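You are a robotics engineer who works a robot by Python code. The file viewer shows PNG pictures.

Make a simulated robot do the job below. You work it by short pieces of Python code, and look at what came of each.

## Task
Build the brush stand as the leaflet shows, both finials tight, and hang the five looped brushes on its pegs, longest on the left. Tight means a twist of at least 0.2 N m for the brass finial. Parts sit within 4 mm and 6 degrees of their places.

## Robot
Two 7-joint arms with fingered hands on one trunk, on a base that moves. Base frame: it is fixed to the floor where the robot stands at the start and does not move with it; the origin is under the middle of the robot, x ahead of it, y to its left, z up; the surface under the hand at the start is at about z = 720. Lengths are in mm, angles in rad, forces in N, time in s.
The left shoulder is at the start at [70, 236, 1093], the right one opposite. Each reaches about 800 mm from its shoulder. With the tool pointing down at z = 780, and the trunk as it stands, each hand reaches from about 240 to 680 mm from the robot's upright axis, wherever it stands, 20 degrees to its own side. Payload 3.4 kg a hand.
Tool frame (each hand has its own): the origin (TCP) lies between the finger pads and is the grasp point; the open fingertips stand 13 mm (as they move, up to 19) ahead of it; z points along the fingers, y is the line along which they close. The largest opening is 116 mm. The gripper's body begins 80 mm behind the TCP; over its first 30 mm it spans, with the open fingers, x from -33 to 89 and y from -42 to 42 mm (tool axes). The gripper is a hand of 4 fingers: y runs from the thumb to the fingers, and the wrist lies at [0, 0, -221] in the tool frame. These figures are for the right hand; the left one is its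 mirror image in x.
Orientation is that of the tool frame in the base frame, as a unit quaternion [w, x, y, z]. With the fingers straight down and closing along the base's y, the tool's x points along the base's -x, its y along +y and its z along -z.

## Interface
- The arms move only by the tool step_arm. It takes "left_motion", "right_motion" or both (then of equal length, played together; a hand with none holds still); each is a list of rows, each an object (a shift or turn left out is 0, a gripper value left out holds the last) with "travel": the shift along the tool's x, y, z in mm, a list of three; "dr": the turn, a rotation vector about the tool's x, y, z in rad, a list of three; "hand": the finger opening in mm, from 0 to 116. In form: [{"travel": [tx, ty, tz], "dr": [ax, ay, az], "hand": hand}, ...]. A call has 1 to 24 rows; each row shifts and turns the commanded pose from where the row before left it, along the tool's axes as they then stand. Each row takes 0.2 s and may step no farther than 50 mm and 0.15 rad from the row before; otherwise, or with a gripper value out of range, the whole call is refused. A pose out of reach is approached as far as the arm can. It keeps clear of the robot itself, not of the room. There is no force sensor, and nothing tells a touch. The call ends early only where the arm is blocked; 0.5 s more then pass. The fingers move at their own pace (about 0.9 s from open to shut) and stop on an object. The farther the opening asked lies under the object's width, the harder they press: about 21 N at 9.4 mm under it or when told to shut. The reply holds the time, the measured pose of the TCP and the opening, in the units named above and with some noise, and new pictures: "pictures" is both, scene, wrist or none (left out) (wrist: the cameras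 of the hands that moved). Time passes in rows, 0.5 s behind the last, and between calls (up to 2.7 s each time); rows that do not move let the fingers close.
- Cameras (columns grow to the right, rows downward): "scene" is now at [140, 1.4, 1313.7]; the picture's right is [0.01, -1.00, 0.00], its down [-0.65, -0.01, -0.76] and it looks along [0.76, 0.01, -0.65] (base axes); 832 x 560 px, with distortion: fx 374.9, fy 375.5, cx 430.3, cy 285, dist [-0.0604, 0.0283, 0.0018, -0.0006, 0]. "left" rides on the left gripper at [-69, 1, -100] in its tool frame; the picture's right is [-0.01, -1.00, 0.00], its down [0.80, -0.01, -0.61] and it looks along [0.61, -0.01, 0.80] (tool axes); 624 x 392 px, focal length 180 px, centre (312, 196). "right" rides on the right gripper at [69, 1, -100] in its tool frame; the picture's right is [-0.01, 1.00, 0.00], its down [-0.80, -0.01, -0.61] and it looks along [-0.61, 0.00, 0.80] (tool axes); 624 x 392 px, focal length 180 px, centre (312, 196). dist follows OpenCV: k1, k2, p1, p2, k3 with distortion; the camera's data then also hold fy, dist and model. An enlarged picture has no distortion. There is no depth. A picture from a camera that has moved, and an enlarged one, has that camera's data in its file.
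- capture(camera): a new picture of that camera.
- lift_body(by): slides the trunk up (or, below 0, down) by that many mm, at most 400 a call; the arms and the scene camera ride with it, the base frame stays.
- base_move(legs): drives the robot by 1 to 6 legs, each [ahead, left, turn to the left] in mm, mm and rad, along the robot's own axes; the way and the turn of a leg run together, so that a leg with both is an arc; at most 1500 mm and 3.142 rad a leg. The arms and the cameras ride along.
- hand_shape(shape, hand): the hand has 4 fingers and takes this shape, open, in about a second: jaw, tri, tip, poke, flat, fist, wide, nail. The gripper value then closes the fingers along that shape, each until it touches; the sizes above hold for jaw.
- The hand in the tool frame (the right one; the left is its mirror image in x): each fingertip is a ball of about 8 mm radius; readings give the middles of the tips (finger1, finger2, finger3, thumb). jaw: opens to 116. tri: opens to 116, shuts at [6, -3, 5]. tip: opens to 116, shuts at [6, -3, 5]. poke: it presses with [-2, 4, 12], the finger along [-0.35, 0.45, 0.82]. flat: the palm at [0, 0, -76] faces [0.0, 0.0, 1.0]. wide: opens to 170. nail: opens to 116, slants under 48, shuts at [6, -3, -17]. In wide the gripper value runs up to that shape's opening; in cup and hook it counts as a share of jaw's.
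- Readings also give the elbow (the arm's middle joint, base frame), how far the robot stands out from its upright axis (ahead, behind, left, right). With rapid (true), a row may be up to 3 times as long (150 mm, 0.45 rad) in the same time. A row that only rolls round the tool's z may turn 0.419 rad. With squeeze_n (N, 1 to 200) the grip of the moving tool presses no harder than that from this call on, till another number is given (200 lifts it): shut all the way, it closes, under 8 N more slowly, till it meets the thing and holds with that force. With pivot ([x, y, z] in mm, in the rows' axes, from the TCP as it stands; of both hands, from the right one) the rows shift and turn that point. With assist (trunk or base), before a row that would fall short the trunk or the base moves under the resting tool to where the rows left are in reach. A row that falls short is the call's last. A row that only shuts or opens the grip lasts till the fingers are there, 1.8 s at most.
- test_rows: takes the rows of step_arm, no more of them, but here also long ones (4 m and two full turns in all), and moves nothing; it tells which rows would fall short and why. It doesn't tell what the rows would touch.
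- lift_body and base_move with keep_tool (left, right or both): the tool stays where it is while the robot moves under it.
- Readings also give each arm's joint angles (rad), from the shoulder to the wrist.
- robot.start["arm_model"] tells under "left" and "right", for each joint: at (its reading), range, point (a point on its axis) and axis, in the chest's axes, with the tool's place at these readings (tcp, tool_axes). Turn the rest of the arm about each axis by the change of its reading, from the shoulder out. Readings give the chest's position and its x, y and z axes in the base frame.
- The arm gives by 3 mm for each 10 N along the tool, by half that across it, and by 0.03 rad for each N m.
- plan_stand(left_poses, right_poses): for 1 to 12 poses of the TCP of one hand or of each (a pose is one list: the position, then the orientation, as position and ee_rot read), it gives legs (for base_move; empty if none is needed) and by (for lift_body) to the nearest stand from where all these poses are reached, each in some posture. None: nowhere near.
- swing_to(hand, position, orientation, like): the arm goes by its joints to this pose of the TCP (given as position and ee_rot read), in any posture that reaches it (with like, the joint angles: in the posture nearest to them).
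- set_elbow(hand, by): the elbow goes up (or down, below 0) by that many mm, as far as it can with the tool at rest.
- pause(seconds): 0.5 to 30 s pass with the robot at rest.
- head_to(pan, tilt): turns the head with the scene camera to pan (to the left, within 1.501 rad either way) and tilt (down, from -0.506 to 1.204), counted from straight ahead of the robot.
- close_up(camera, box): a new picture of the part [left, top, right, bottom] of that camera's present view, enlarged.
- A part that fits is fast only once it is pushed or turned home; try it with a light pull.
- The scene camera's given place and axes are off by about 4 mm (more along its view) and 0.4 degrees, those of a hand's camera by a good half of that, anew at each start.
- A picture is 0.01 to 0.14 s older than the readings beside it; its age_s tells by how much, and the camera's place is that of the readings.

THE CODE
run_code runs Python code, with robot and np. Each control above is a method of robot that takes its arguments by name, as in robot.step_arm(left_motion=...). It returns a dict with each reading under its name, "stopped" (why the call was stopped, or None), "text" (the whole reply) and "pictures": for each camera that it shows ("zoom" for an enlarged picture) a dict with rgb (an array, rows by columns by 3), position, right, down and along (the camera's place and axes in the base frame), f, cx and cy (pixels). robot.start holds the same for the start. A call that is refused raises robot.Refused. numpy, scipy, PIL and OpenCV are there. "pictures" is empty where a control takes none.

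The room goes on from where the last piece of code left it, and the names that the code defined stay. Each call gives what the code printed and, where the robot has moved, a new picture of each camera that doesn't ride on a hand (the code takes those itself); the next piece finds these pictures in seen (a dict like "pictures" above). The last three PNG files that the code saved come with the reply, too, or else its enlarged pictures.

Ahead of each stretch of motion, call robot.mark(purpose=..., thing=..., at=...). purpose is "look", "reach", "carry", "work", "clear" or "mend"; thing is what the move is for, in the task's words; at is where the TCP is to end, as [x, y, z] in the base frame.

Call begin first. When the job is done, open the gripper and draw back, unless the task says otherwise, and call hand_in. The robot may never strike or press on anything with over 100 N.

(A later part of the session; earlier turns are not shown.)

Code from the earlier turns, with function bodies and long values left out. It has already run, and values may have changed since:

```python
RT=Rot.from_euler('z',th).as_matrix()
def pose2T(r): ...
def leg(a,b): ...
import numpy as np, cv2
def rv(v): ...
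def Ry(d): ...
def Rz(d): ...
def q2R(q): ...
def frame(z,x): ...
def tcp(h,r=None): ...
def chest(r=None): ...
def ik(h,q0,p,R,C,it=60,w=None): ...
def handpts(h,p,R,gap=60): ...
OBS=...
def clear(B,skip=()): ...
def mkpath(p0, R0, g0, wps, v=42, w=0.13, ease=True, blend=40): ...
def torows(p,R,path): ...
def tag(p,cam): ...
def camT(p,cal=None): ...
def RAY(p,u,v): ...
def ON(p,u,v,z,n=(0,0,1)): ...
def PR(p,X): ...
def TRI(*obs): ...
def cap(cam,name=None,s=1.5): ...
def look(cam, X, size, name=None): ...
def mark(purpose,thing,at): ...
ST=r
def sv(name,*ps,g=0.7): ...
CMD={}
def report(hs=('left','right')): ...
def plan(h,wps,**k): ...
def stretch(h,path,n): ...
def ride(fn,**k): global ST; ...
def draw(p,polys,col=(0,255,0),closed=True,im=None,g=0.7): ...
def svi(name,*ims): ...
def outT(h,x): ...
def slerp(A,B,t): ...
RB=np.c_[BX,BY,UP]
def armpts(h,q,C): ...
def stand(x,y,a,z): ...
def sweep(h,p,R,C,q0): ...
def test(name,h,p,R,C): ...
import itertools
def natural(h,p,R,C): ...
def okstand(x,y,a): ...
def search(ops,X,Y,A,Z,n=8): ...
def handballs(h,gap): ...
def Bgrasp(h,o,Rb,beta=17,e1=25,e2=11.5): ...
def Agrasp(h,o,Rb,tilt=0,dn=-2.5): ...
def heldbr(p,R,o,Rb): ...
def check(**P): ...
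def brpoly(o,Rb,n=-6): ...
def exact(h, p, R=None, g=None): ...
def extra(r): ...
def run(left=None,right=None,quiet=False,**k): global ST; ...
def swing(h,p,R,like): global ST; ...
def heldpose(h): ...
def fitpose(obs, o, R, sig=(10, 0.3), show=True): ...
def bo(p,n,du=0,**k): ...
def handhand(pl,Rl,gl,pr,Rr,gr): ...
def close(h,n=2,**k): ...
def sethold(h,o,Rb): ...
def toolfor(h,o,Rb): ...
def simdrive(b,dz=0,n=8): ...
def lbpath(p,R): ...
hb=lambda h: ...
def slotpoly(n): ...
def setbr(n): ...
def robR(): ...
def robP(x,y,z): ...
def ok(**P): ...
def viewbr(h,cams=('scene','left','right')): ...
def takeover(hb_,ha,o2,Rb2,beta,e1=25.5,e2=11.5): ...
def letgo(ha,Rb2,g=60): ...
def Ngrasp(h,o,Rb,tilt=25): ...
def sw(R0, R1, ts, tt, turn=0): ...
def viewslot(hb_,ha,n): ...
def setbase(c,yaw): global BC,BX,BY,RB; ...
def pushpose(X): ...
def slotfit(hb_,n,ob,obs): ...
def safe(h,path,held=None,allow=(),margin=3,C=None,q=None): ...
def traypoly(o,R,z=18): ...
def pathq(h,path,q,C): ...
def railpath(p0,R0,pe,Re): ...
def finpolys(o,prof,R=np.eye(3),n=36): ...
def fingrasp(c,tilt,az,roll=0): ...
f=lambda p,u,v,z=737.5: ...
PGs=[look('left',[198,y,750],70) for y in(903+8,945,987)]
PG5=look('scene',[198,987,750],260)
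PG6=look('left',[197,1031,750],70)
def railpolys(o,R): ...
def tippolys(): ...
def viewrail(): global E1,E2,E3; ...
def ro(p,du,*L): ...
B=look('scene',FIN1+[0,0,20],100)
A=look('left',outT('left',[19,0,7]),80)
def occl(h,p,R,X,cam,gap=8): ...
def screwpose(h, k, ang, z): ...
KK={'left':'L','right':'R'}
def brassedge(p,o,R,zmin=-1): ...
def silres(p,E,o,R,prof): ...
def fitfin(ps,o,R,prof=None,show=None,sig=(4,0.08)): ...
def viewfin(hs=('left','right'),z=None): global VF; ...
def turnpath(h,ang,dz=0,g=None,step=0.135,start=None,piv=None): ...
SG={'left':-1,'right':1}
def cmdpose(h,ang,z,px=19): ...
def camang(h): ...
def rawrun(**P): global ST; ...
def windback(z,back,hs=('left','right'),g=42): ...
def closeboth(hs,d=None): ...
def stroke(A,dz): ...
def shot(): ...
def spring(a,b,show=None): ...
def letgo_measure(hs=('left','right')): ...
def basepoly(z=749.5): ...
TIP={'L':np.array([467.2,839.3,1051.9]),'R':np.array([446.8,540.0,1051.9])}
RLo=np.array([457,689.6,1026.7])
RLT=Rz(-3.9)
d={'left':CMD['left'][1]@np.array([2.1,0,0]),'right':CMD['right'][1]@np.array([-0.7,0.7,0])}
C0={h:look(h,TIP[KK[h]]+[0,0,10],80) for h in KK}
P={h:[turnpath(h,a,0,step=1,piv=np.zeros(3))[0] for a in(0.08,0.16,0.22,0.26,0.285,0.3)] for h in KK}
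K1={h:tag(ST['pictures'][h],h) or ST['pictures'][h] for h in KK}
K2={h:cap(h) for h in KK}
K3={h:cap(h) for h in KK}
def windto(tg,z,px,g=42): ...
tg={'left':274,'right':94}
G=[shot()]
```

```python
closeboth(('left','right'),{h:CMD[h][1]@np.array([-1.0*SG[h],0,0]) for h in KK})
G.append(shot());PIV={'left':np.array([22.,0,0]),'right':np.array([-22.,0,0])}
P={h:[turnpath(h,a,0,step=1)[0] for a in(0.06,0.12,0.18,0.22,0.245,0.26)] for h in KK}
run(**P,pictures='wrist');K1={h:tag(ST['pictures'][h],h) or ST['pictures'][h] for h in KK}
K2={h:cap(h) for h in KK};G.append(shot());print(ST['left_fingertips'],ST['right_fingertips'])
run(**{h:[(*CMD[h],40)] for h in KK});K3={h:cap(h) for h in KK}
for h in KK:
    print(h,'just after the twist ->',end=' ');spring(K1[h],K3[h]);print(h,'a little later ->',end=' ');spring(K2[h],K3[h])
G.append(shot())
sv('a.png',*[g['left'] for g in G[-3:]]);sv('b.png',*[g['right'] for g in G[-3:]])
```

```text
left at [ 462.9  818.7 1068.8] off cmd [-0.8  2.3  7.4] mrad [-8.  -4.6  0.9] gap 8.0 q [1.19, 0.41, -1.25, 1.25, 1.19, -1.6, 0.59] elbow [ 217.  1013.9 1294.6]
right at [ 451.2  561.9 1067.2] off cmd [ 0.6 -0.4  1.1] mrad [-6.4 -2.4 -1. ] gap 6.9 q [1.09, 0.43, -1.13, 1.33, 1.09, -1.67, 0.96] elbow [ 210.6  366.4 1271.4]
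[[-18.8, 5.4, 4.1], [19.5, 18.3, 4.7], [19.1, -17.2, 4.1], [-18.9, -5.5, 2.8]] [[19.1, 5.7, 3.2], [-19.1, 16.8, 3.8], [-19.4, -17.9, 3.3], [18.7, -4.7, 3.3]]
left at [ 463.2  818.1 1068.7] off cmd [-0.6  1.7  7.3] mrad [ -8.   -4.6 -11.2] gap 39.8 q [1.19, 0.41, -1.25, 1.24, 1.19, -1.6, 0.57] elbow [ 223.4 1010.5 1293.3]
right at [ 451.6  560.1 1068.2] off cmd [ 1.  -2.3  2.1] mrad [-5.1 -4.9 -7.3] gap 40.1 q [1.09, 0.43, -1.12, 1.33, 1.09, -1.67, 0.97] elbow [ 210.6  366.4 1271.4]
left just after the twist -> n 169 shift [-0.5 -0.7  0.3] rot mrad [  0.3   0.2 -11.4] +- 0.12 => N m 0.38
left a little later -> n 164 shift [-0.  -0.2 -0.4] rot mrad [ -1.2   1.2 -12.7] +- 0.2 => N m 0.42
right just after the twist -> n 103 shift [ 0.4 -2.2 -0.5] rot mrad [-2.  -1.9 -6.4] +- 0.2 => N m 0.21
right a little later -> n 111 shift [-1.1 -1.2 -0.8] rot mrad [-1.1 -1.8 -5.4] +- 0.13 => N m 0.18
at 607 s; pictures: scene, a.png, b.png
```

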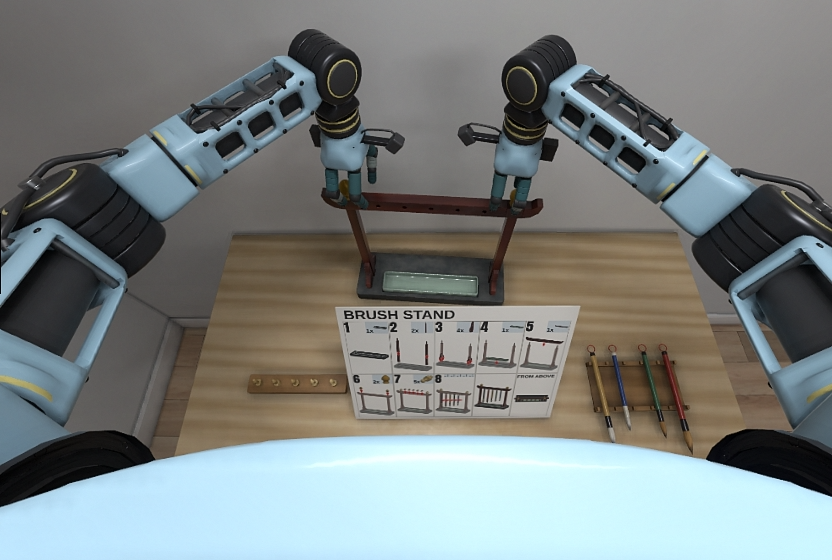

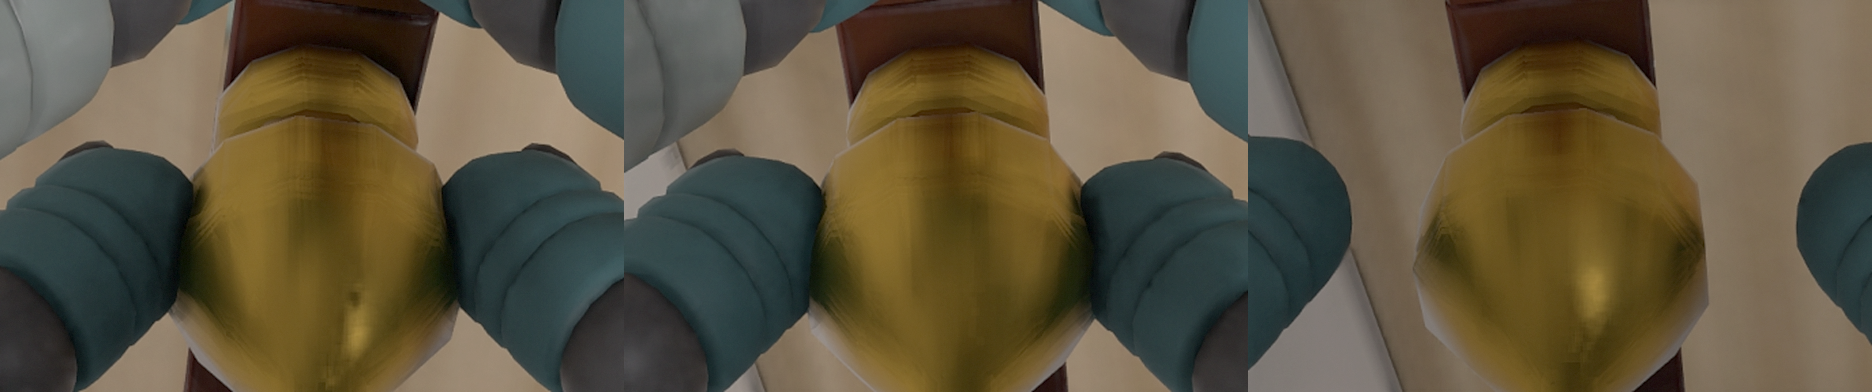

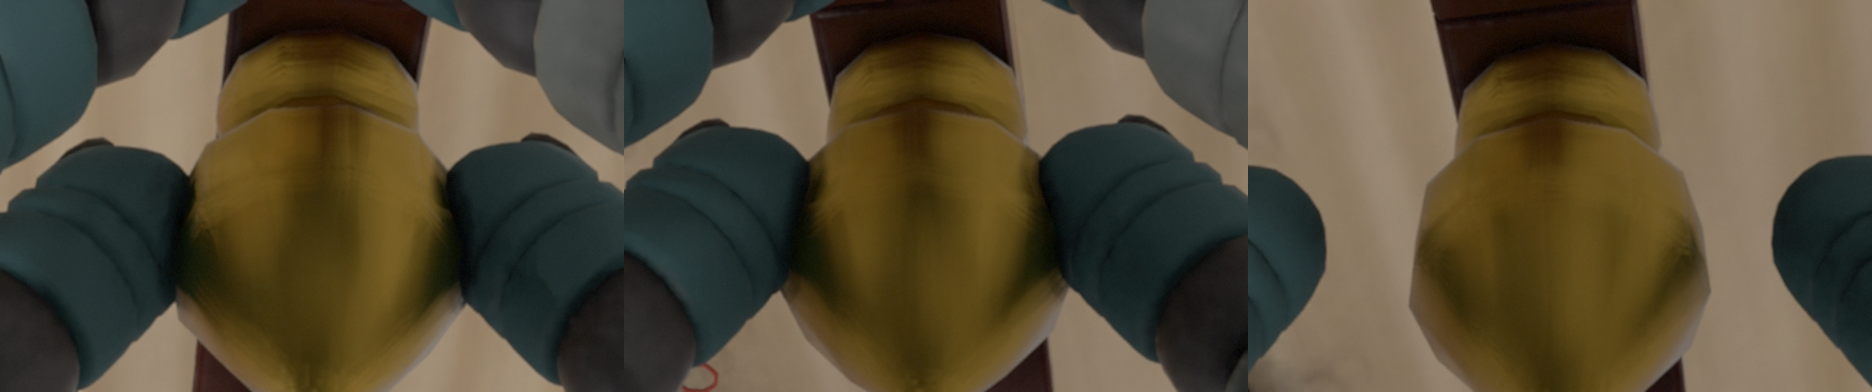

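```python
PG7=look('scene',[198,987,750],240);PG8=look('scene',[198,925,750],90)
sv('a.png',PG5,PG7);sv('b.png',PG8)
print('top',TRI((PGs[1],849-624,234),(PGs[0],369,366)))
for z in(736,738,744,746): print(z,'collar top ring',ON(PGs[1],997-624,240,z),ON(PG6,223,172,z))
print([ON(PGs[1],849-624,234,z) for z in(765,768,771)])
```

```text
top (array([  25.1,  940.5, 1000.1]), array([0., 0.]))
736 collar top ring [202.5 948.8 736. ] [ 214.8 1041.1  736. ]
738 collar top ring [201.2 948.8 738. ] [ 211.4 1039.1  738. ]
744 collar top ring [197.2 948.6 744. ] [ 201.1 1033.   744. ]
746 collar top ring [195.9 948.5 746. ] [ 197.7 1031.   746. ]
[array([198.6, 948.8, 765. ]), array([196.4, 948.7, 768. ]), array([194.2, 948.6, 771. ])]
at 607 s; pictures: a.png, b.png
```

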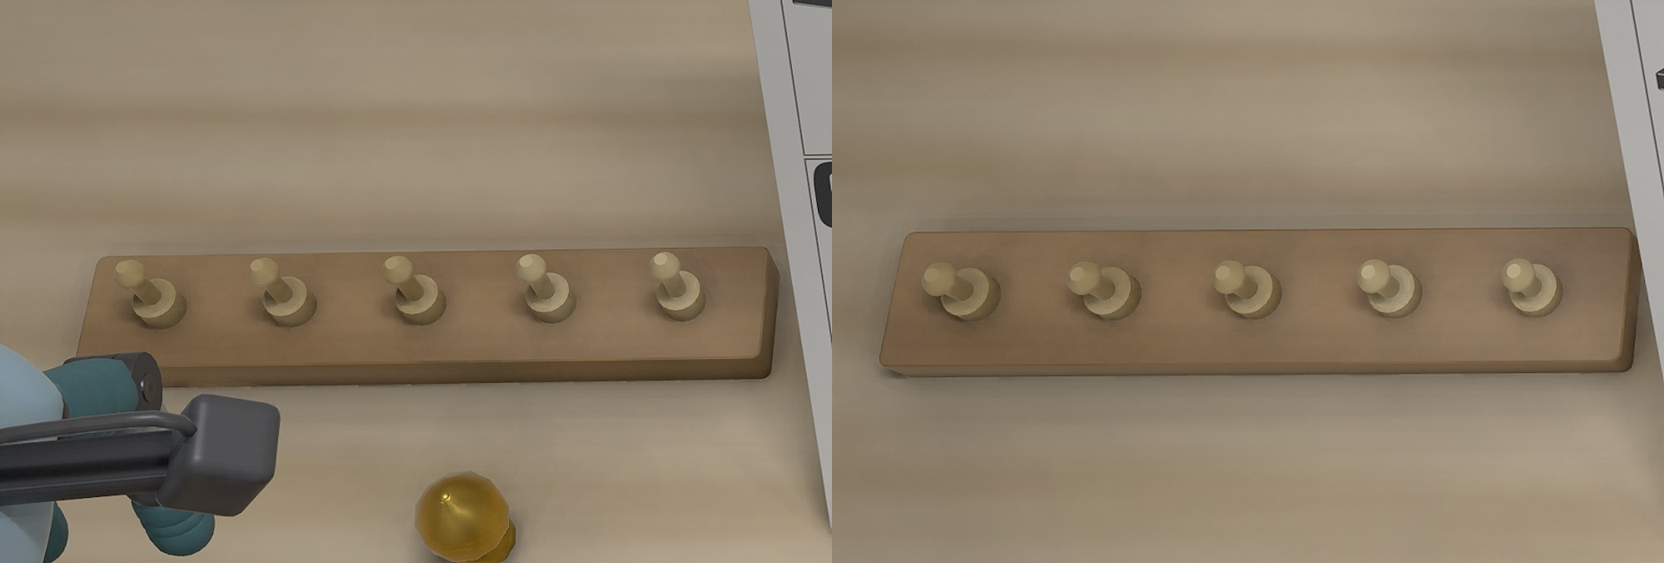

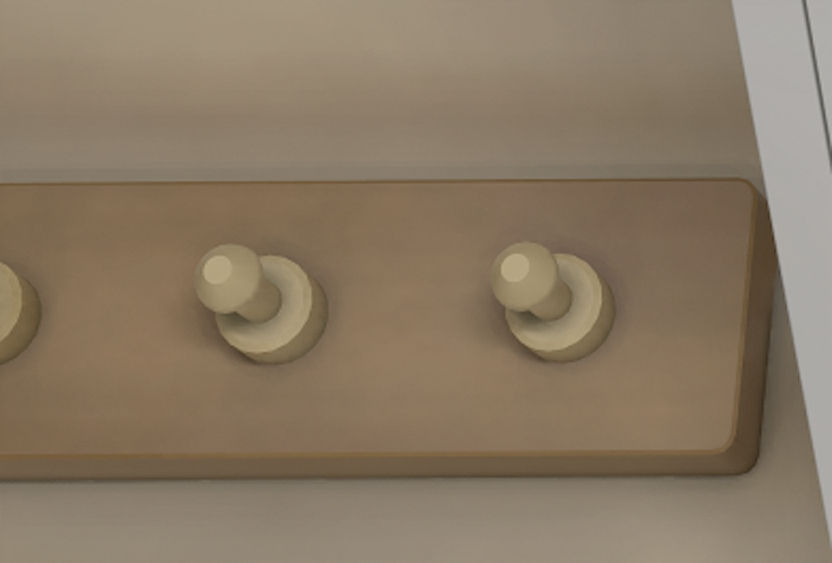

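```python
a=[(124,266),(259,264),(394,262),(527,260),(660,259)];b=[(930,272),(1077,271),(1224,270),(1369,268),(1514,267)]
PT=[]
for (u,v),(u2,v2) in zip(a,b):
    t=TRI((PG5,u,v),(PG7,u2-832,v2));print(t,ON(PG5,u,v,768),ON(PG7,u2-832,v2,768));PT.append((ON(PG5,u,v,768)+ON(PG7,u2-832,v2,768))/2)
print(TRI((PGs[1],849-624,234),(PG5,527,260),(PG7,1369-832,268)))
PT=np.array(PT)[::-1]
PP=[(0,7),(9,7),(9,3.2),(23,3.2),(25.5,4.8),(29,4.8),(32,2)]
svi('a.png',draw(PGs[1],finpolys(np.r_[196.6,948.7,736],PP)),draw(PG6,finpolys(np.r_[PT[3][:2],736],PP)))
svi('b.png',draw(PG8,finpolys(np.r_[PT[0][:2],736],PP)+finpolys(np.r_[PT[1][:2],736],PP)))
```

```text
(array([ 196.7, 1074.1,  767.3]), array([0.6, 0.6])) [ 196.4 1073.1  768. ] [ 196.5 1074.4  768. ]
(array([ 196.8, 1031.7,  767.4]), array([0.4, 0.4])) [ 196.5 1030.9  768. ] [ 196.7 1031.9  768. ]
(array([197. , 989.3, 767.4]), array([0.3, 0.3])) [196.7 988.7 768. ] [196.8 989.4 768. ]
(array([197.6, 947.8, 766.5]), array([0.1, 0.1])) [196.9 947.1 768. ] [197.3 947.5 768. ]
(array([198. , 906.3, 765.3]), array([0., 0.])) [196.7 905.5 768. ] [197.5 905.6 768. ]
(array([198.1, 948.4, 765.3]), array([0.4, 0.3, 0.3]))
at 607 s; pictures: a.png, b.png
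```

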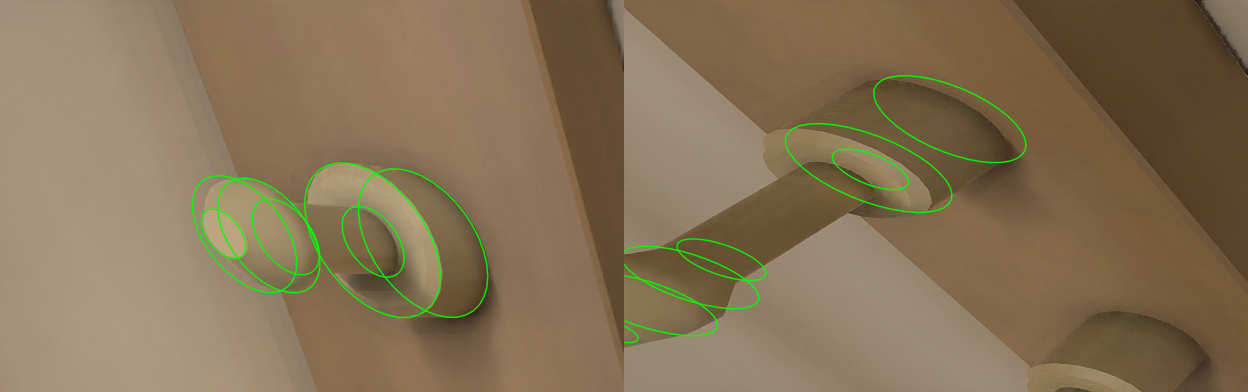

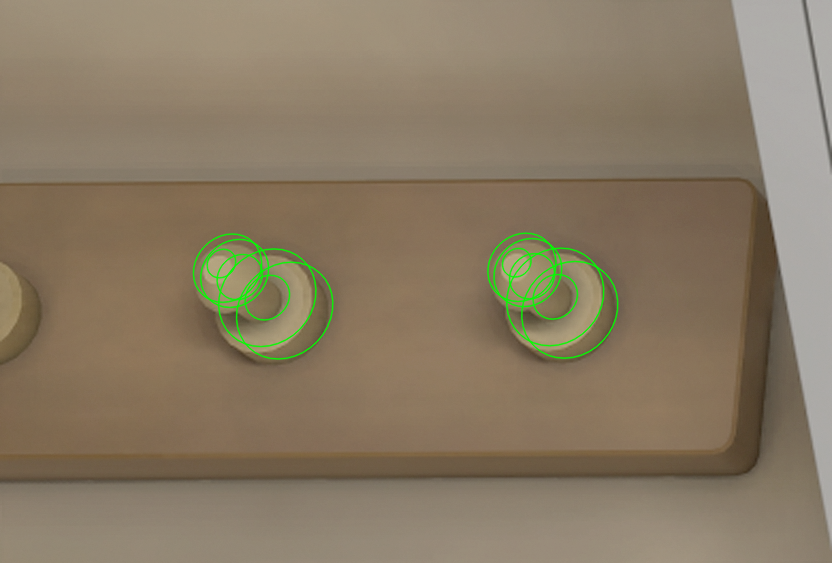

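```python
PEG=[np.array([197.3,y,735.5]) for y in(906.1,948,989.8,1031.8,1074)]
PP=[(-12,3),(-11,3.9),(0,3.9),(0,7),(9,7),(9,3.1),(22,3.1),(24.5,4.8),(28,4.6),(31.5,2)]
be=np.radians(30);Rpk=frame([0,-np.sin(be),-np.cos(be)],[0,-np.cos(be),np.sin(be)])
PIN=np.array([-19,0,5.])
def pegpick(i,up=0): return PEG[i]+[0,0,16.5+up]-Rpk@PIN,Rpk
HY=[96,48,0,-48,-96]
def holeT(j): return RLo+RLT@[-9.5,HY[j],0]
def pegins(j,out=0): R=RLT@Ry(-90)@Rpk;return holeT(j)-RLT[:,0]*(16.5+out)-R@PIN,R
def backstop(y,tau=12,gap=0.5,up=0):
    R=RLT@frame([np.sin(np.radians(tau)),0,-np.cos(np.radians(tau))],[-1,0,0]);return RLo+RLT@[9.5+8.4+10*np.tan(np.radians(tau))+gap,y,4+up]-R@[19,0,5],R
for k in'LR': OBS['fin'+k]=(np.r_[TIP[k][:2],1060],RB,[12,12,20])
def pegpath(s,j):
    p0,R0,_=s;pe,Re=pegins(j,25)
    return mkpath(p0,R0,0,[(p0+[0,0,35],R0,0),(p0*[1,1,0]+[25,10,880],slerp(R0,Re,0.12),0),(np.array([300,(p0[1]+pe[1])/2+60,1010]),slerp(R0,Re,0.6),0),(pe+[-35,35,18],slerp(R0,Re,0.95),0),(pe,Re,0)])
res=[]
for X,Y,A_,Z in itertools.product((-93,-140,-180),(640,693),(0,12,22),(1260,1320,1381)):
    if not okstand(X,Y,A_): continue
    C=stand(X,Y,A_,Z);e=0;q6=0;q2=0;q4=9;q4m=0;q7=0
    for i in(0,4):
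        q,ep,er=ik('left',np.array([0.4,0.8,-1,1.7,0.9,-1.1,-2.0]),*pegpick(i),C,100)
        Q,err=pathq('left',pegpath((*pegpick(i),0),i)[::2]+[(*pegins(i),0)],q,C);e=max(e,ep,err);q6=max(q6,abs(Q[:,5]).max());q2=max(q2,Q[:,1].max());q4m=max(q4m,Q[:,3].max());q7=max(q7,abs(Q[:,6]).max())
    qr,epr,err=ik('right',np.array([1.1,0.4,-1.2,1.3,1.1,-1.6,-0.7]),*backstop(60),C,100)
    if e<2 and epr<1: print(X,Y,A_,Z,'q6',round(q6,2),'q2',round(q2,2),'q4max',round(q4m,2),'q7',round(q7,2),'right',np.round(qr,1).tolist())
```

```text
at 607 s; pictures: none, as the robot has not moved
```

```python
for X,Y,A_,Z in[(-93,693,0,1381),(-140,660,15,1300)]:
    C=stand(X,Y,A_,Z)
    for i in(0,4):
        q,ep,er=ik('left',np.array([0.4,0.8,-1,1.7,0.9,-1.1,-2.0]),*pegpick(i),C,100);print('pick',i,round(ep,1),np.round(q,2).tolist())
        for s in pegpath((*pegpick(i),0),i)[::3]+[(*pegins(i),0)]:
            q,ep,er=ik('left',q,s[0],s[1],C);print('   ',s[0].round(),round(ep,1),np.round(q,2).tolist())
    qr,epr,err=ik('right',np.array([1.1,0.4,-1.2,1.3,1.1,-1.6,-0.7]),*backstop(60),C,100);print('right',epr,qr)
```

```text
pick 0 2.9 [0.34, 0.87, -1.36, 1.39, 1.57, -0.5, -3.0]
    [198. 892. 787.] 0.0 [0.35, 0.93, -1.36, 1.48, 1.57, -0.52, -2.98]
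    [231. 901. 894.] 0.0 [0.39, 1.25, -1.33, 1.93, 1.21, -0.36, -2.65]
    [269. 897. 958.] 0.0 [0.03, 1.34, -0.96, 2.1, 0.38, -0.18, -2.08]
    [ 307.  883. 1013.] 0.0 [-0.47, 1.13, -0.38, 2.14, -0.22, -0.11, -1.87]
    [ 349.  830. 1037.] 0.0 [-0.41, 0.66, -0.35, 1.99, -0.52, 0.08, -2.1]
    [ 398.  776. 1027.] 0.0 [-0.23, 0.29, -0.34, 1.67, -0.66, 0.31, -2.32]
    [ 423.  774. 1027.] 0.0 [-0.14, 0.28, -0.36, 1.6, -0.65, 0.3, -2.3]
pick 4 24.3 [0.17, 1.15, -1.15, 1.44, 1.52, -0.55, -3.0]
    [ 198. 1060.  788.] 22.8 [0.19, 1.19, -1.15, 1.51, 1.55, -0.57, -3.0]
    [ 232. 1045.  897.] 25.6 [0.58, 1.47, -1.55, 1.88, 1.57, -0.28, -3.0]
    [271. 952. 961.] 0.2 [0.59, 1.49, -1.57, 2.03, 1.33, 0.05, -2.95]
    [ 306.  851. 1014.] 0.0 [-0.53, 0.82, -0.26, 2.17, 0.67, -0.27, -3.0]
    [ 328.  733. 1030.] 0.2 [-0.38, 0.39, -0.49, 2.04, 0.16, -0.22, -3.0]
    [ 358.  617. 1039.] 0.0 [-0.26, -0.02, -0.59, 1.68, -0.26, 0.04, -3.0]
    [ 410.  583. 1027.] 0.0 [-0.06, -0.18, -0.53, 1.33, -0.33, 0.2, -3.0]
right 0.10458114226024909 [ 1.2 -0.3 -1.3  0.4  0.9 -1.3 -0.7]
pick 0 2.6 [0.68, 0.72, -1.4, 1.36, 1.57, -0.87, -3.0]
    [198. 892. 787.] 0.0 [0.7, 0.77, -1.39, 1.43, 1.58, -0.89, -2.98]
    [231. 901. 894.] 0.0 [0.78, 1.01, -1.32, 1.81, 1.5, -0.79, -2.89]
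    [269. 897. 958.] 0.0 [0.75, 1.11, -1.26, 1.97, 1.36, -0.53, -2.92]
    [ 307.  883. 1013.] 0.0 [0.69, 1.11, -1.2, 2.02, 1.09, -0.25, -2.87]
    [ 349.  830. 1037.] 0.0 [0.42, 0.82, -0.96, 1.9, 0.54, -0.09, -2.76]
    [ 398.  776. 1027.] 0.0 [0.44, 0.51, -0.97, 1.59, 0.38, 0.11, -2.88]
    [ 423.  774. 1027.] 0.0 [0.53, 0.46, -1.02, 1.48, 0.39, 0.13, -2.84]
pick 4 37.2 [0.82, 1.03, -1.53, 1.37, 1.65, -0.86, -3.0]
    [ 198. 1060.  788.] 26.8 [0.86, 1.04, -1.53, 1.43, 1.66, -0.89, -3.0]
    [ 232. 1045.  897.] 16.0 [0.51, 1.17, -0.93, 1.74, 1.52, -0.94, -3.0]
    [271. 952. 961.] 9.8 [1.29, 1.21, -1.85, 1.96, 1.57, -0.33, -3.0]
    [ 306.  851. 1014.] 0.0 [0.88, 1.07, -1.44, 2.06, 0.58, -0.25, -2.31]
    [ 328.  733. 1030.] 0.0 [0.5, 0.65, -1.14, 1.99, -0.02, -0.4, -2.2]
    [ 358.  617. 1039.] 0.2 [0.31, 0.16, -1.04, 1.67, -0.51, -0.27, -2.25]
    [ 410.  583. 1027.] 0.0 [0.31, -0.13, -0.87, 1.29, -0.7, -0.02, -2.28]
right 0.17085475070483702 [ 1.3  0.1 -1.2  0.8  1.  -1.5 -0.6]
at 607 s; pictures: none, as the robot has not moved
```

```python
be=np.radians(33);Rpk=frame([0,-np.sin(be),-np.cos(be)],[0,np.cos(be),-np.sin(be)]);PIN=np.array([19,0,5.])
OBS['pegs']=([197.3,990,750],np.eye(3),[7,91,17])
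for X,Y,A_,Z in itertools.product((-93,-130),(660,693,740),(0,12),(1280,1330,1381)):
    if not okstand(X,Y,A_): continue
    C=stand(X,Y,A_,Z);e=0;q6=0;q2=0;q4=9;q4m=0;q7=0;cl=99
    for i in(0,4):
        q,ep,er=ik('left',np.array([0.4,0.8,-1,1.7,0.9,-1.1,0.0]),*pegpick(i),C,100)
        Q,err=pathq('left',pegpath((*pegpick(i),0),i)[::2]+[(*pegins(i),0)],q,C);e=max(e,ep,err);q6=max(q6,abs(Q[:,5]).max());q2=max(q2,Q[:,1].max());q4m=max(q4m,Q[:,3].max());q7=max(q7,abs(Q[:,6]).max());q4=min(q4,Q[:,3].min());cl=min(cl,clear(armpts('left',Q[-1],C))['leaf'])
    qr,epr,err=ik('right',np.array([1.1,0.4,-1.2,1.3,1.1,-1.6,-0.7]),*backstop(60),C,100)
    if e<2 and epr<1: print(X,Y,A_,Z,'q6',round(q6,2),'q2',round(q2,2),'q4',round(q4,2),round(q4m,2),'q7',round(q7,2),'leaf',round(cl),'right',np.round(qr,1).tolist())
print({k:round(v) for k,v in clear(handpts('left',*pegpick(0),14)).items() if v<40},{k:round(v) for k,v in clear(handpts('left',*pegins(2),0)).items() if v<40})
print([round(handhand(*pegins(j),4,*backstop(y),0)) for j,y in zip(range(5),(60,60,0,-60,-60))],{k:round(v) for k,v in clear(handpts('right',*backstop(60),0)).items() if v<40})
```

```text
-93 660 12 1280 q6 1.19 q2 1.4 q4 1.29 2.28 q7 0.35 leaf 13 right [1.3, 0.1, -1.2, 1.0, 1.0, -1.6, -0.5]
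-93 660 12 1330 q6 1.17 q2 1.26 q4 1.05 2.15 q7 0.49 leaf 9 right [1.2, 0.1, -1.2, 1.0, 0.9, -1.5, -0.5]
-93 660 12 1381 q6 1.16 q2 1.1 q4 0.68 1.99 q7 1.92 leaf 6 right [1.2, 0.1, -1.3, 0.9, 0.9, -1.4, -0.5]
-93 693 0 1280 q6 0.85 q2 1.83 q4 1.54 2.44 q7 2.38 leaf 5 right [1.4, -0.2, -1.2, 0.7, 1.0, -1.5, -0.7]
-93 693 0 1330 q6 0.95 q2 1.65 q4 1.33 2.3 q7 1.28 leaf 3 right [1.3, -0.2, -1.3, 0.6, 1.0, -1.4, -0.7]
-93 693 0 1381 q6 0.94 q2 1.38 q4 1.05 2.13 q7 1.41 leaf 3 right [1.2, -0.3, -1.3, 0.4, 0.9, -1.3, -0.7]
-93 693 12 1280 q6 1.14 q2 1.34 q4 1.41 2.29 q7 0.39 leaf 14 right [1.3, 0.2, -1.2, 1.2, 1.0, -1.7, -0.5]
-93 693 12 1330 q6 1.11 q2 1.21 q4 1.18 2.16 q7 0.38 leaf 10 right [1.2, 0.2, -1.2, 1.1, 0.9, -1.6, -0.5]
-93 693 12 1381 q6 1.1 q2 1.08 q4 0.87 2.0 q7 0.56 leaf 7 right [1.1, 0.2, -1.3, 1.1, 0.9, -1.5, -0.5]
-93 740 0 1330 q6 0.81 q2 1.56 q4 1.42 2.32 q7 0.86 leaf 17 right [1.3, -0.0, -1.3, 0.9, 1.0, -1.5, -0.6]
-93 740 0 1381 q6 0.85 q2 1.33 q4 1.19 2.16 q7 0.61 leaf 10 right [1.2, -0.1, -1.3, 0.8, 0.9, -1.4, -0.7]
-93 740 12 1280 q6 1.08 q2 1.27 q4 1.38 2.31 q7 0.46 leaf 16 right [1.2, 0.4, -1.2, 1.3, 1.0, -1.7, -0.5]
-93 740 12 1330 q6 1.05 q2 1.15 q4 1.2 2.18 q7 0.36 leaf 12 right [1.2, 0.4, -1.2, 1.3, 1.0, -1.6, -0.5]
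-93 740 12 1381 q6 1.02 q2 1.03 q4 0.93 2.03 q7 0.4 leaf 9 right [1.1, 0.4, -1.2, 1.2, 0.9, -1.5, -0.5]
-130 660 12 1280 q6 1.26 q2 1.22 q4 1.14 2.16 q7 0.45 leaf 12 right [1.4, -0.0, -1.2, 0.7, 1.0, -1.5, -0.6]
-130 660 12 1330 q6 1.23 q2 1.11 q4 0.87 2.03 q7 1.68 leaf 9 right [1.3, -0.0, -1.2, 0.6, 1.0, -1.4, -0.6]
-130 693 12 1280 q6 1.21 q2 1.18 q4 1.26 2.17 q7 0.32 leaf 13 right [1.3, 0.1, -1.2, 0.9, 1.0, -1.6, -0.6]
-130 693 12 1330 q6 1.18 q2 1.08 q4 1.02 2.04 q7 0.4 leaf 10 right [1.3, 0.1, -1.2, 0.9, 1.0, -1.5, -0.6]
-130 740 0 1280 q6 0.9 q2 1.62 q4 1.46 2.35 q7 0.78 leaf 18 right [1.4, -0.2, -1.2, 0.5, 1.0, -1.5, -0.8]
-130 740 0 1330 q6 0.91 q2 1.41 q4 1.28 2.22 q7 0.62 leaf 15 right [1.3, -0.2, -1.2, 0.4, 1.0, -1.4, -0.9]
-130 740 12 1280 q6 1.16 q2 1.12 q4 1.22 2.19 q7 0.41 leaf 16 right [1.3, 0.3, -1.2, 1.1, 1.0, -1.6, -0.6]
-130 740 12 1330 q6 1.12 q2 1.03 q4 1.01 2.07 q7 0.31 leaf 12 right [1.2, 0.3, -1.2, 1.1, 1.0, -1.5, -0.6]
-130 740 12 1381 q6 1.08 q2 0.92 q4 0.68 1.92 q7 0.44 leaf 9 right [1.1, 0.3, -1.2, 1.0, 0.9, -1.4, -0.6]
{'leaf': 20, 'table': 24, 'holder': 8, 'pegs': 0} {'leaf': 3, 'railon': 8}
[30, 28, 31, 28, 30] {'railon': 1, 'finL': 30}
at 607 s; pictures: none, as the robot has not moved
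```

```python
Rpk=Ry(5)@frame([0,-np.sin(be),-np.cos(be)],[0,np.cos(be),-np.sin(be)]);print(Rpk[:,2],pegins(2)[1][:,2])
tgt=[-100,732,np.radians(12)];ZT=1310
def ridepose(p,R,b,dz):
    a=pose2T(ST);M=Rz(np.degrees(b[2]-a[2]));return np.r_[b[:2],dz]+M@(p-np.r_[a[:2],0]),M@R
pl0,Rl0=CMD['left'];pr0,Rr0=CMD['right']
Rlp=Rz(-12)@Rpk;Rrp=Rz(-12)@backstop(60)[1]
pl=plan('left',[(pl0+[0,0,50],Rl0,40),(np.array([375,865,1100.]),slerp(Rl0,Rlp,0.3),30),(np.array([305,905,1030.]),Rlp,22)])
pr=plan('right',[(pr0+[0,0,50],Rr0,40),(np.array([480,590,1185.]),Rrp,0)])
ql=safe('left',pl,allow=('hand-tip','hand-fin'));qr=safe('right',pr,allow=('hand-tip','hand-fin'))
n=max(len(pl),len(pr));print(min(handhand(*a[:2],40,*b[:2],40) for a,b in zip(stretch('left',pl,n),stretch('right',pr,n))))
C=stand(tgt[0],tgt[1],12,ZT)
sl=ridepose(*pl[-1][:2],tgt,ZT-1381);sr=ridepose(*pr[-1][:2],tgt,ZT-1381);print(sl[0],sr[0])
safe('left',mkpath(*sl,22,[(pegpick(0,70)[0]+[0,25,0],Rpk,18),(*pegpick(0,45),16),(*pegpick(0),16)]),C=C,q=ql,allow=('hand-pegs',))
safe('right',mkpath(*sr,0,[(*backstop(60,gap=6,up=45),0),(*backstop(60),0)]),C=C,q=qr,allow=('hand-railon',))
ok(left=pl,right=pr)
```

```text
[-0.1 -0.5 -0.8] [ 0.8 -0.6 -0.1]
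left 8 rows; ik err 0.3 q [0.69, 1.09, -1.0, 1.74, 1.75, -1.3, 0.26] q2max 1.09 elbow [  81.8 1158.1 1278. ] {'hand-tipL': (26, 0), 'hand-railon': (31, 0), 'hand-finL': (7, 0)}
right 14 rows; ik err 0.1 q [1.39, 0.38, -1.25, 1.37, 1.15, -1.71, -0.38] q2max 0.42 elbow [ 238.3  377.7 1343.5] {'hand-tipR': (30, 0), 'hand-finR': (8, 0)}
65.7578118063517
[ 245.9 1022.2  959. ] [ 482.4  750.3 1114. ]
left 8 rows; ik err 0.0 q [0.46, 0.69, -1.24, 1.46, 1.42, -0.91, 0.28] q2max 1.06 elbow [  -7.4 1149.  1110.2] {'hand-leaf': (16, 6), 'hand-table': (22, 7), 'hand-holder': (7, 7), 'hand-pegs': (0, 6)}
right 4 rows; ik err 0.1 q [1.29, 0.36, -1.31, 1.26, 1.08, -1.55, -0.45] q2max 0.37 elbow [ 280.7  498.8 1244.2] {'hand-railon': (1, 3), 'hand-finL': (30, 3)}
at 607 s; pictures: scene
```

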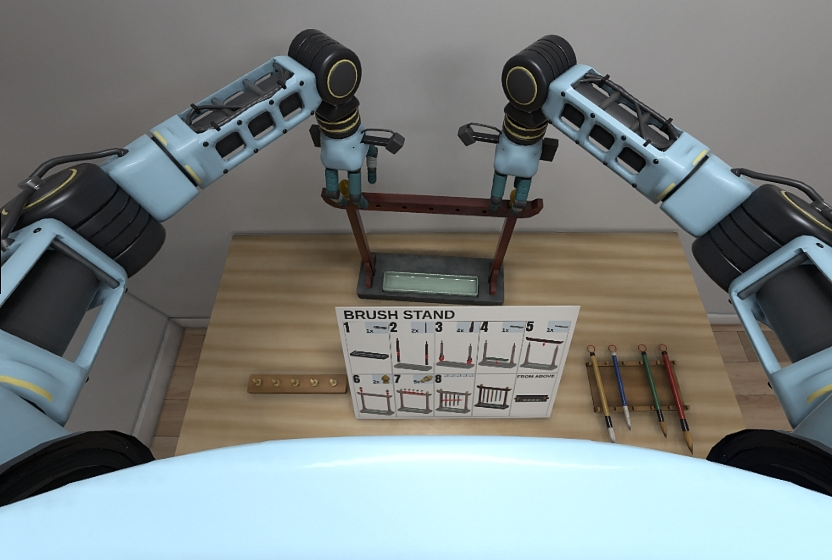

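```python
mark('clear','finials',pl[-1][0]);run(left=pl,right=pr)
mark('reach','first peg',pegpick(0)[0])
simdrive(tgt,ZT-1381)
ride(robot.base_move,legs=[leg(pose2T(ST),tgt)]);print(extra(ST))
ride(robot.lift_body,by=ZT-chest()[0][2]);report()
S2=look('scene',RLo,480);svi('b.png',draw(S2,railpolys(RLo,RLT)+[np.array([holeT(j)]) for j in range(5)]+basepoly()))
```

```text
left at [ 305.1  909.2 1035.4] off cmd [0.1 4.2 5.4] mrad [-1.1 -1.2 -7.5] gap 23.9 q [0.7, 1.11, -1.0, 1.76, 1.77, -1.31, 0.25] elbow [  78.2 1162.7 1284.4]
right at [ 479.6  589.2 1187.1] off cmd [-0.4 -0.8  2.1] mrad [-9.7 -0.5 -5.9] gap 0.2 q [1.39, 0.39, -1.24, 1.4, 1.14, -1.73, -0.38] elbow [ 237.5  378.2 1345.6]
drive {'lefthandleaf': (64, np.float64(0.0)), 'righthandrailon': (61, np.float64(1.0)), 'righthandfinL': (66, np.float64(1.0))} okstand True
robot [-102.   734.7    0.2] 0.206 chest z 1381.6
[]
robot [-102.   734.6    0.2] 0.206 chest z 1310.7
left at [ 246.  1024.6  965.6] off cmd [-0.8  4.1  5.4] mrad [-0.8 -1.4 -7.5] gap 23.8 q [0.7, 1.11, -1.0, 1.76, 1.77, -1.31, 0.25] elbow [ -27.7 1225.  1210.2]
right at [ 482.2  747.2 1115.9] off cmd [-0.3 -0.8  2.1] mrad [-9.3 -2.5 -5.9] gap 0.2 q [1.39, 0.39, -1.23, 1.39, 1.14, -1.73, -0.38] elbow [ 286.8  493.6 1270.8]
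at 614 s; pictures: scene, b.png
```

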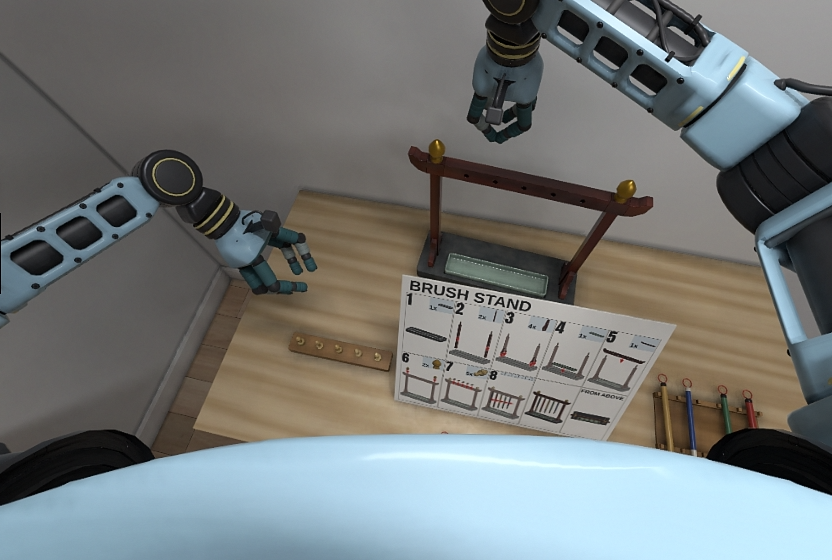

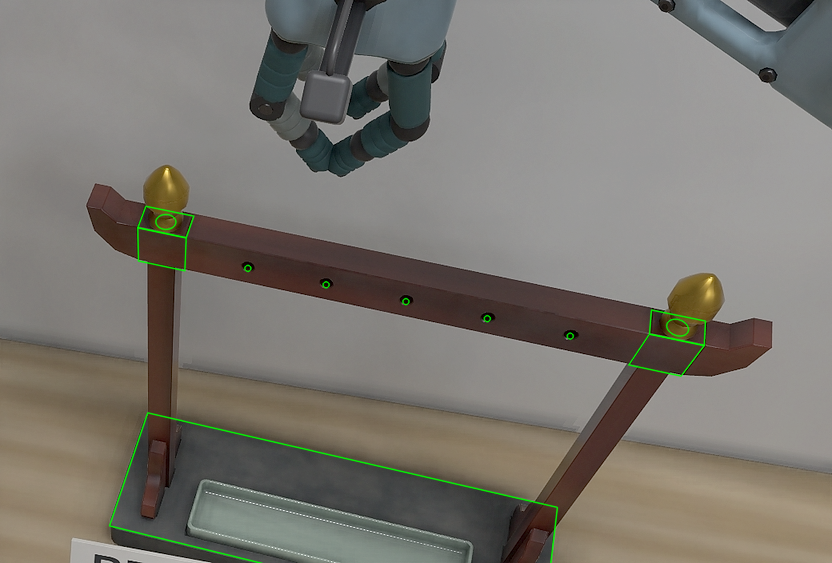

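```python
CMD['left']=(CMD['left'][0]+[-0.8,3.4,5.8],rv(np.array([-1.5,-2,-8])/1e3)@CMD['left'][1]);CMD['right']=(CMD['right'][0]+[-0.2,-1,2.1],rv(np.array([-8,-2,-6])/1e3)@CMD['right'][1])
pl=plan('left',[(pegpick(0,75)[0]+[0,30,0],Rpk,18),(*pegpick(0,40),16)])
pr=plan('right',[(*backstop(62,gap=7,up=45),0),(*backstop(62,gap=3),0)])
safe('left',pl);safe('right',pr,allow=('hand-railon',));ok(left=pl,right=pr)
run(left=pl,right=pr)
def viewpeg(i):
    global A,B
    A=look('left',PEG[i]+[0,0,16],70);B=look('scene',PEG[i]+[0,0,16],80);Pp=finpolys(PEG[i],[PP[k] for k in(3,4,7,9)])
    pm,Rm=tcp('left');print('peg neck - pinch',PEG[i]+[0,0,16.5]-outT('left',PIN))
    svi('a.png',draw(A,Pp),draw(B,Pp))
viewpeg(0)
D=look('right',RLo+RLT@[0,72,10],110);svi('b.png',draw(D,[np.array([RLo+RLT@[x,y,14] for x,y in[(-9.5,0),(9.5,0),(9.5,135),(-9.5,135)]]),np.array([holeT(0)]),np.array([holeT(1)])]),cap('right')['rgb'])
```

```text
left 7 rows; ik err 0.3 q [0.49, 0.78, -1.23, 1.63, 1.4, -0.95, 0.39] q2max 1.08 elbow [ -10.8 1167.3 1127.3] {'hand-leaf': (11, 6), 'hand-pegs': (17, 6)}
right 4 rows; ik err 0.1 q [1.28, 0.34, -1.3, 1.24, 1.07, -1.55, -0.46] q2max 0.36 elbow [ 281.7  501.8 1243.1] {'hand-railon': (3, 3), 'hand-finL': (28, 3)}
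left at [199.2 893.8 805.1] off cmd [ 0.6  0.9 -1.4] mrad [-2.2 -0.3  1.5] gap 16.9 q [0.46, 0.78, -1.2, 1.64, 1.39, -0.95, 0.39] elbow [ -14.8 1166.9 1127.8]
right at [ 502.4  750.3 1039.7] off cmd [0.7 1.6 0.2] mrad [-3.1 -0.4  0.6] gap 0.2 q [1.28, 0.35, -1.29, 1.26, 1.06, -1.56, -0.44] elbow [ 282.4  500.4 1240.6]
peg neck - pinch [ -0.6  -0.8 -38.6]
at 616 s; pictures: scene, a.png, b.png
```

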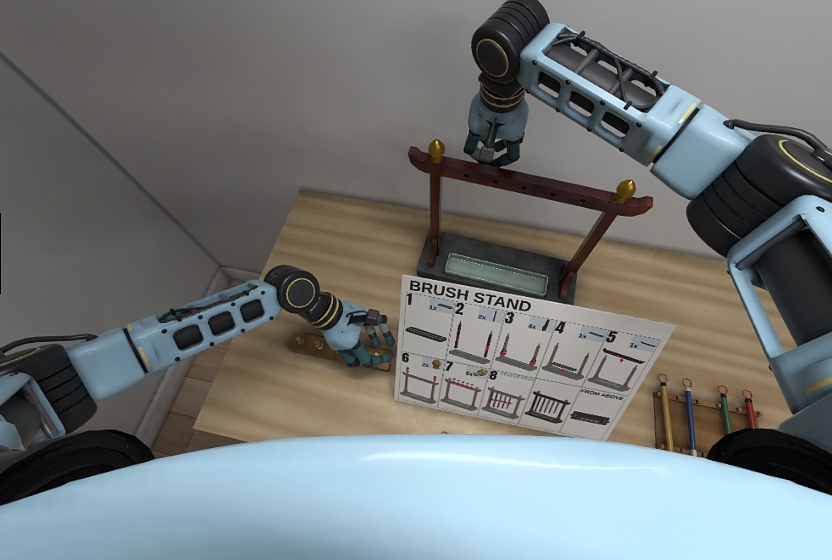

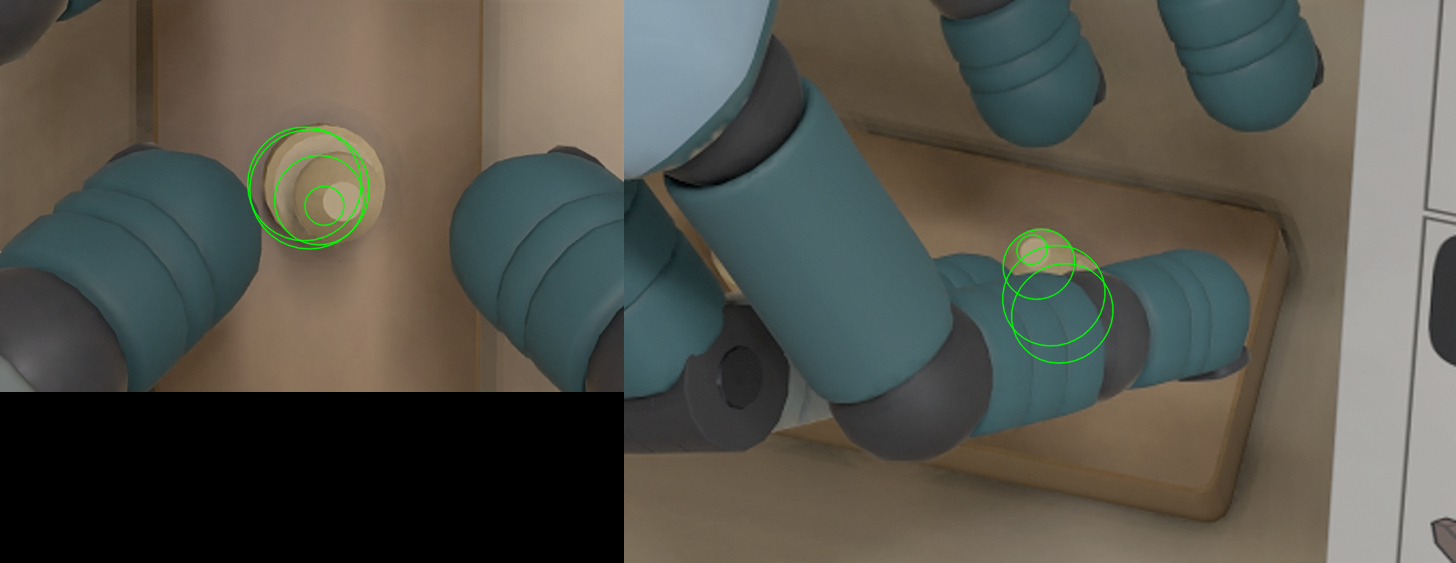

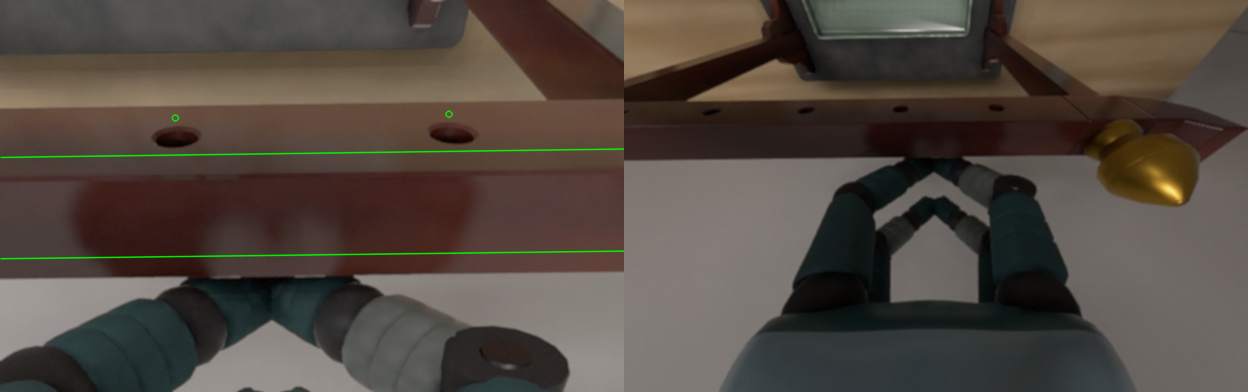

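```python
def tooloff(p,h):
    # tool pose that goes with this picture (from the camera's own reported place)
    s=SG[h];r,d,a=[RT.T@np.array(p[k]) for k in('right','down','along')]
    return r,d,a
def intool(p,h,u,v,ztool=None,X=None):
    c,dv=RAY(p,u,v);return c,dv
print(PR(A,outT('left',PIN)),PR(A,outT('left',[19,16,5])),PR(A,outT('left',[19,-16,5])))
print('peg by left cam',ON(A,342,201,767),ON(A,325,184,744.5))
S3=look('scene',RLo,480);svi('a.png',draw(S3,railpolys(RLo,RLT)+[np.array([holeT(j)]) for j in range(5)]))
Hh=look('scene',RLo+RLT@[0,72,10],110);svi('b.png',draw(Hh,[np.array([RLo+RLT@[x,y,14] for x,y in[(-9.5,0),(9.5,0),(9.5,135),(-9.5,135)]]),np.array([holeT(0)]),np.array([holeT(1)])]+[np.array([outT('right',[x,y,z])]) for x in(19,-19) for y,z in((0,5),(36,-40),(-36,-40))]))
print(TRI((D,176,136),(S3,326,284)),holeT(1),camT(D)[0],outT('right',[69,1,-100]))
```

```text
[[338.2 237.9]] [[154.4 236.9]] [[521.6 238.9]]
peg by left cam [195.4 905.7 767. ] [195.4 905.5 744.5]
(array([ 455.3,  737.5, 1022.5]), array([0.8, 0.8])) [ 450.8  738.1 1026.7] [ 414.   758.8 1122.2] [ 414.4  757.5 1123.1]
at 616 s; pictures: a.png, b.png
```

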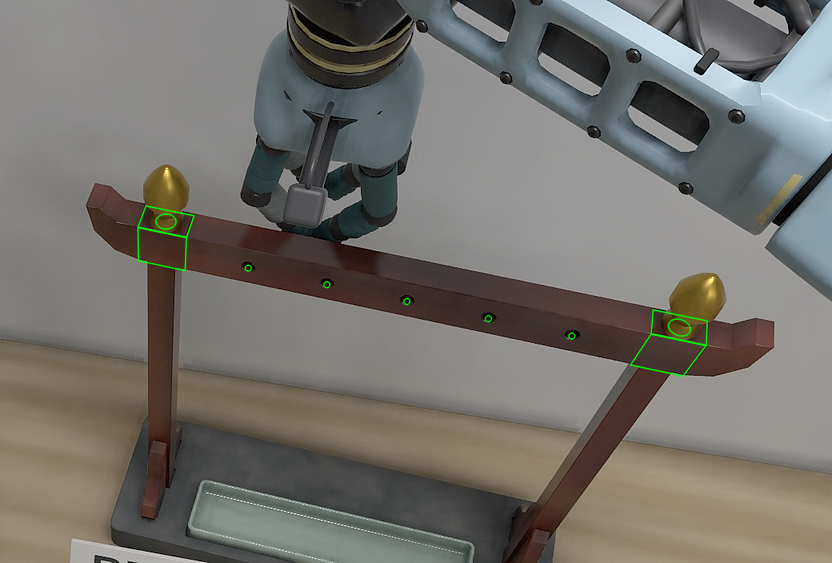

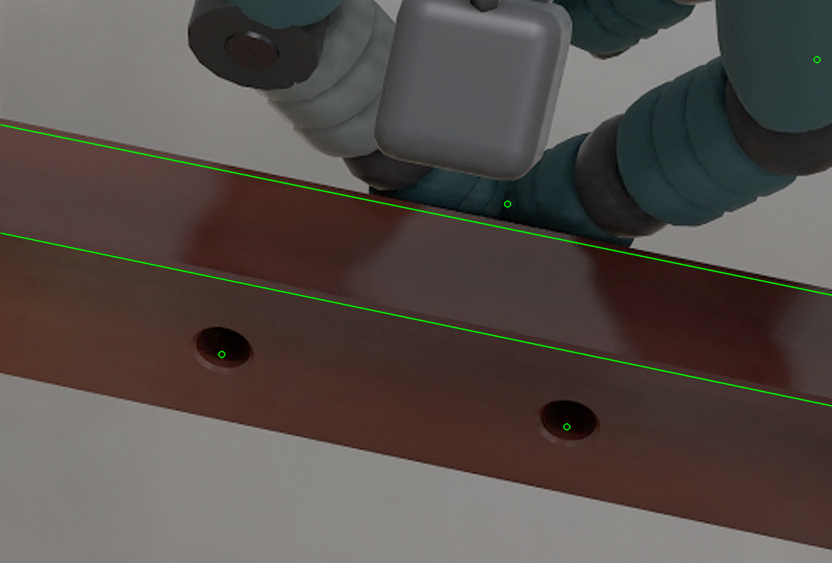

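```python
MOUNT={}
for h in KK:
    p=robot.start['pictures'].get(h) if 'pictures' in robot.start else None
    print(h,p is not None)
    if p is not None:
        R=q2R(robot.start[h+'_ee_rot']);MOUNT[h]=((np.array(p['position'])-robot.start[h+'_position'])@R,R.T@np.c_[p['right'],p['down'],p['along']]);print(MOUNT[h][0],np.round(MOUNT[h][1],3).tolist())
print(RT,A['position'],A['right'])
```

```text
left True
[ -70.8    0.  -100.1] [[-0.011, 0.795, 0.606], [-1.0, -0.008, -0.007], [-0.001, -0.606, 0.796]]
right True
[ 68.8   2.1 -98.5] [[-0.007, -0.795, -0.607], [1.0, -0.007, -0.003], [-0.002, -0.607, 0.795]]
[[ 0.4  0.9  0. ]
 [-0.9  0.4 -0. ]
 [-0.   0.   1. ]] [1295.4  278.9  925.9] [-0.4  0.9  0.1]
at 616 s; pictures: none, as the robot has not moved
```

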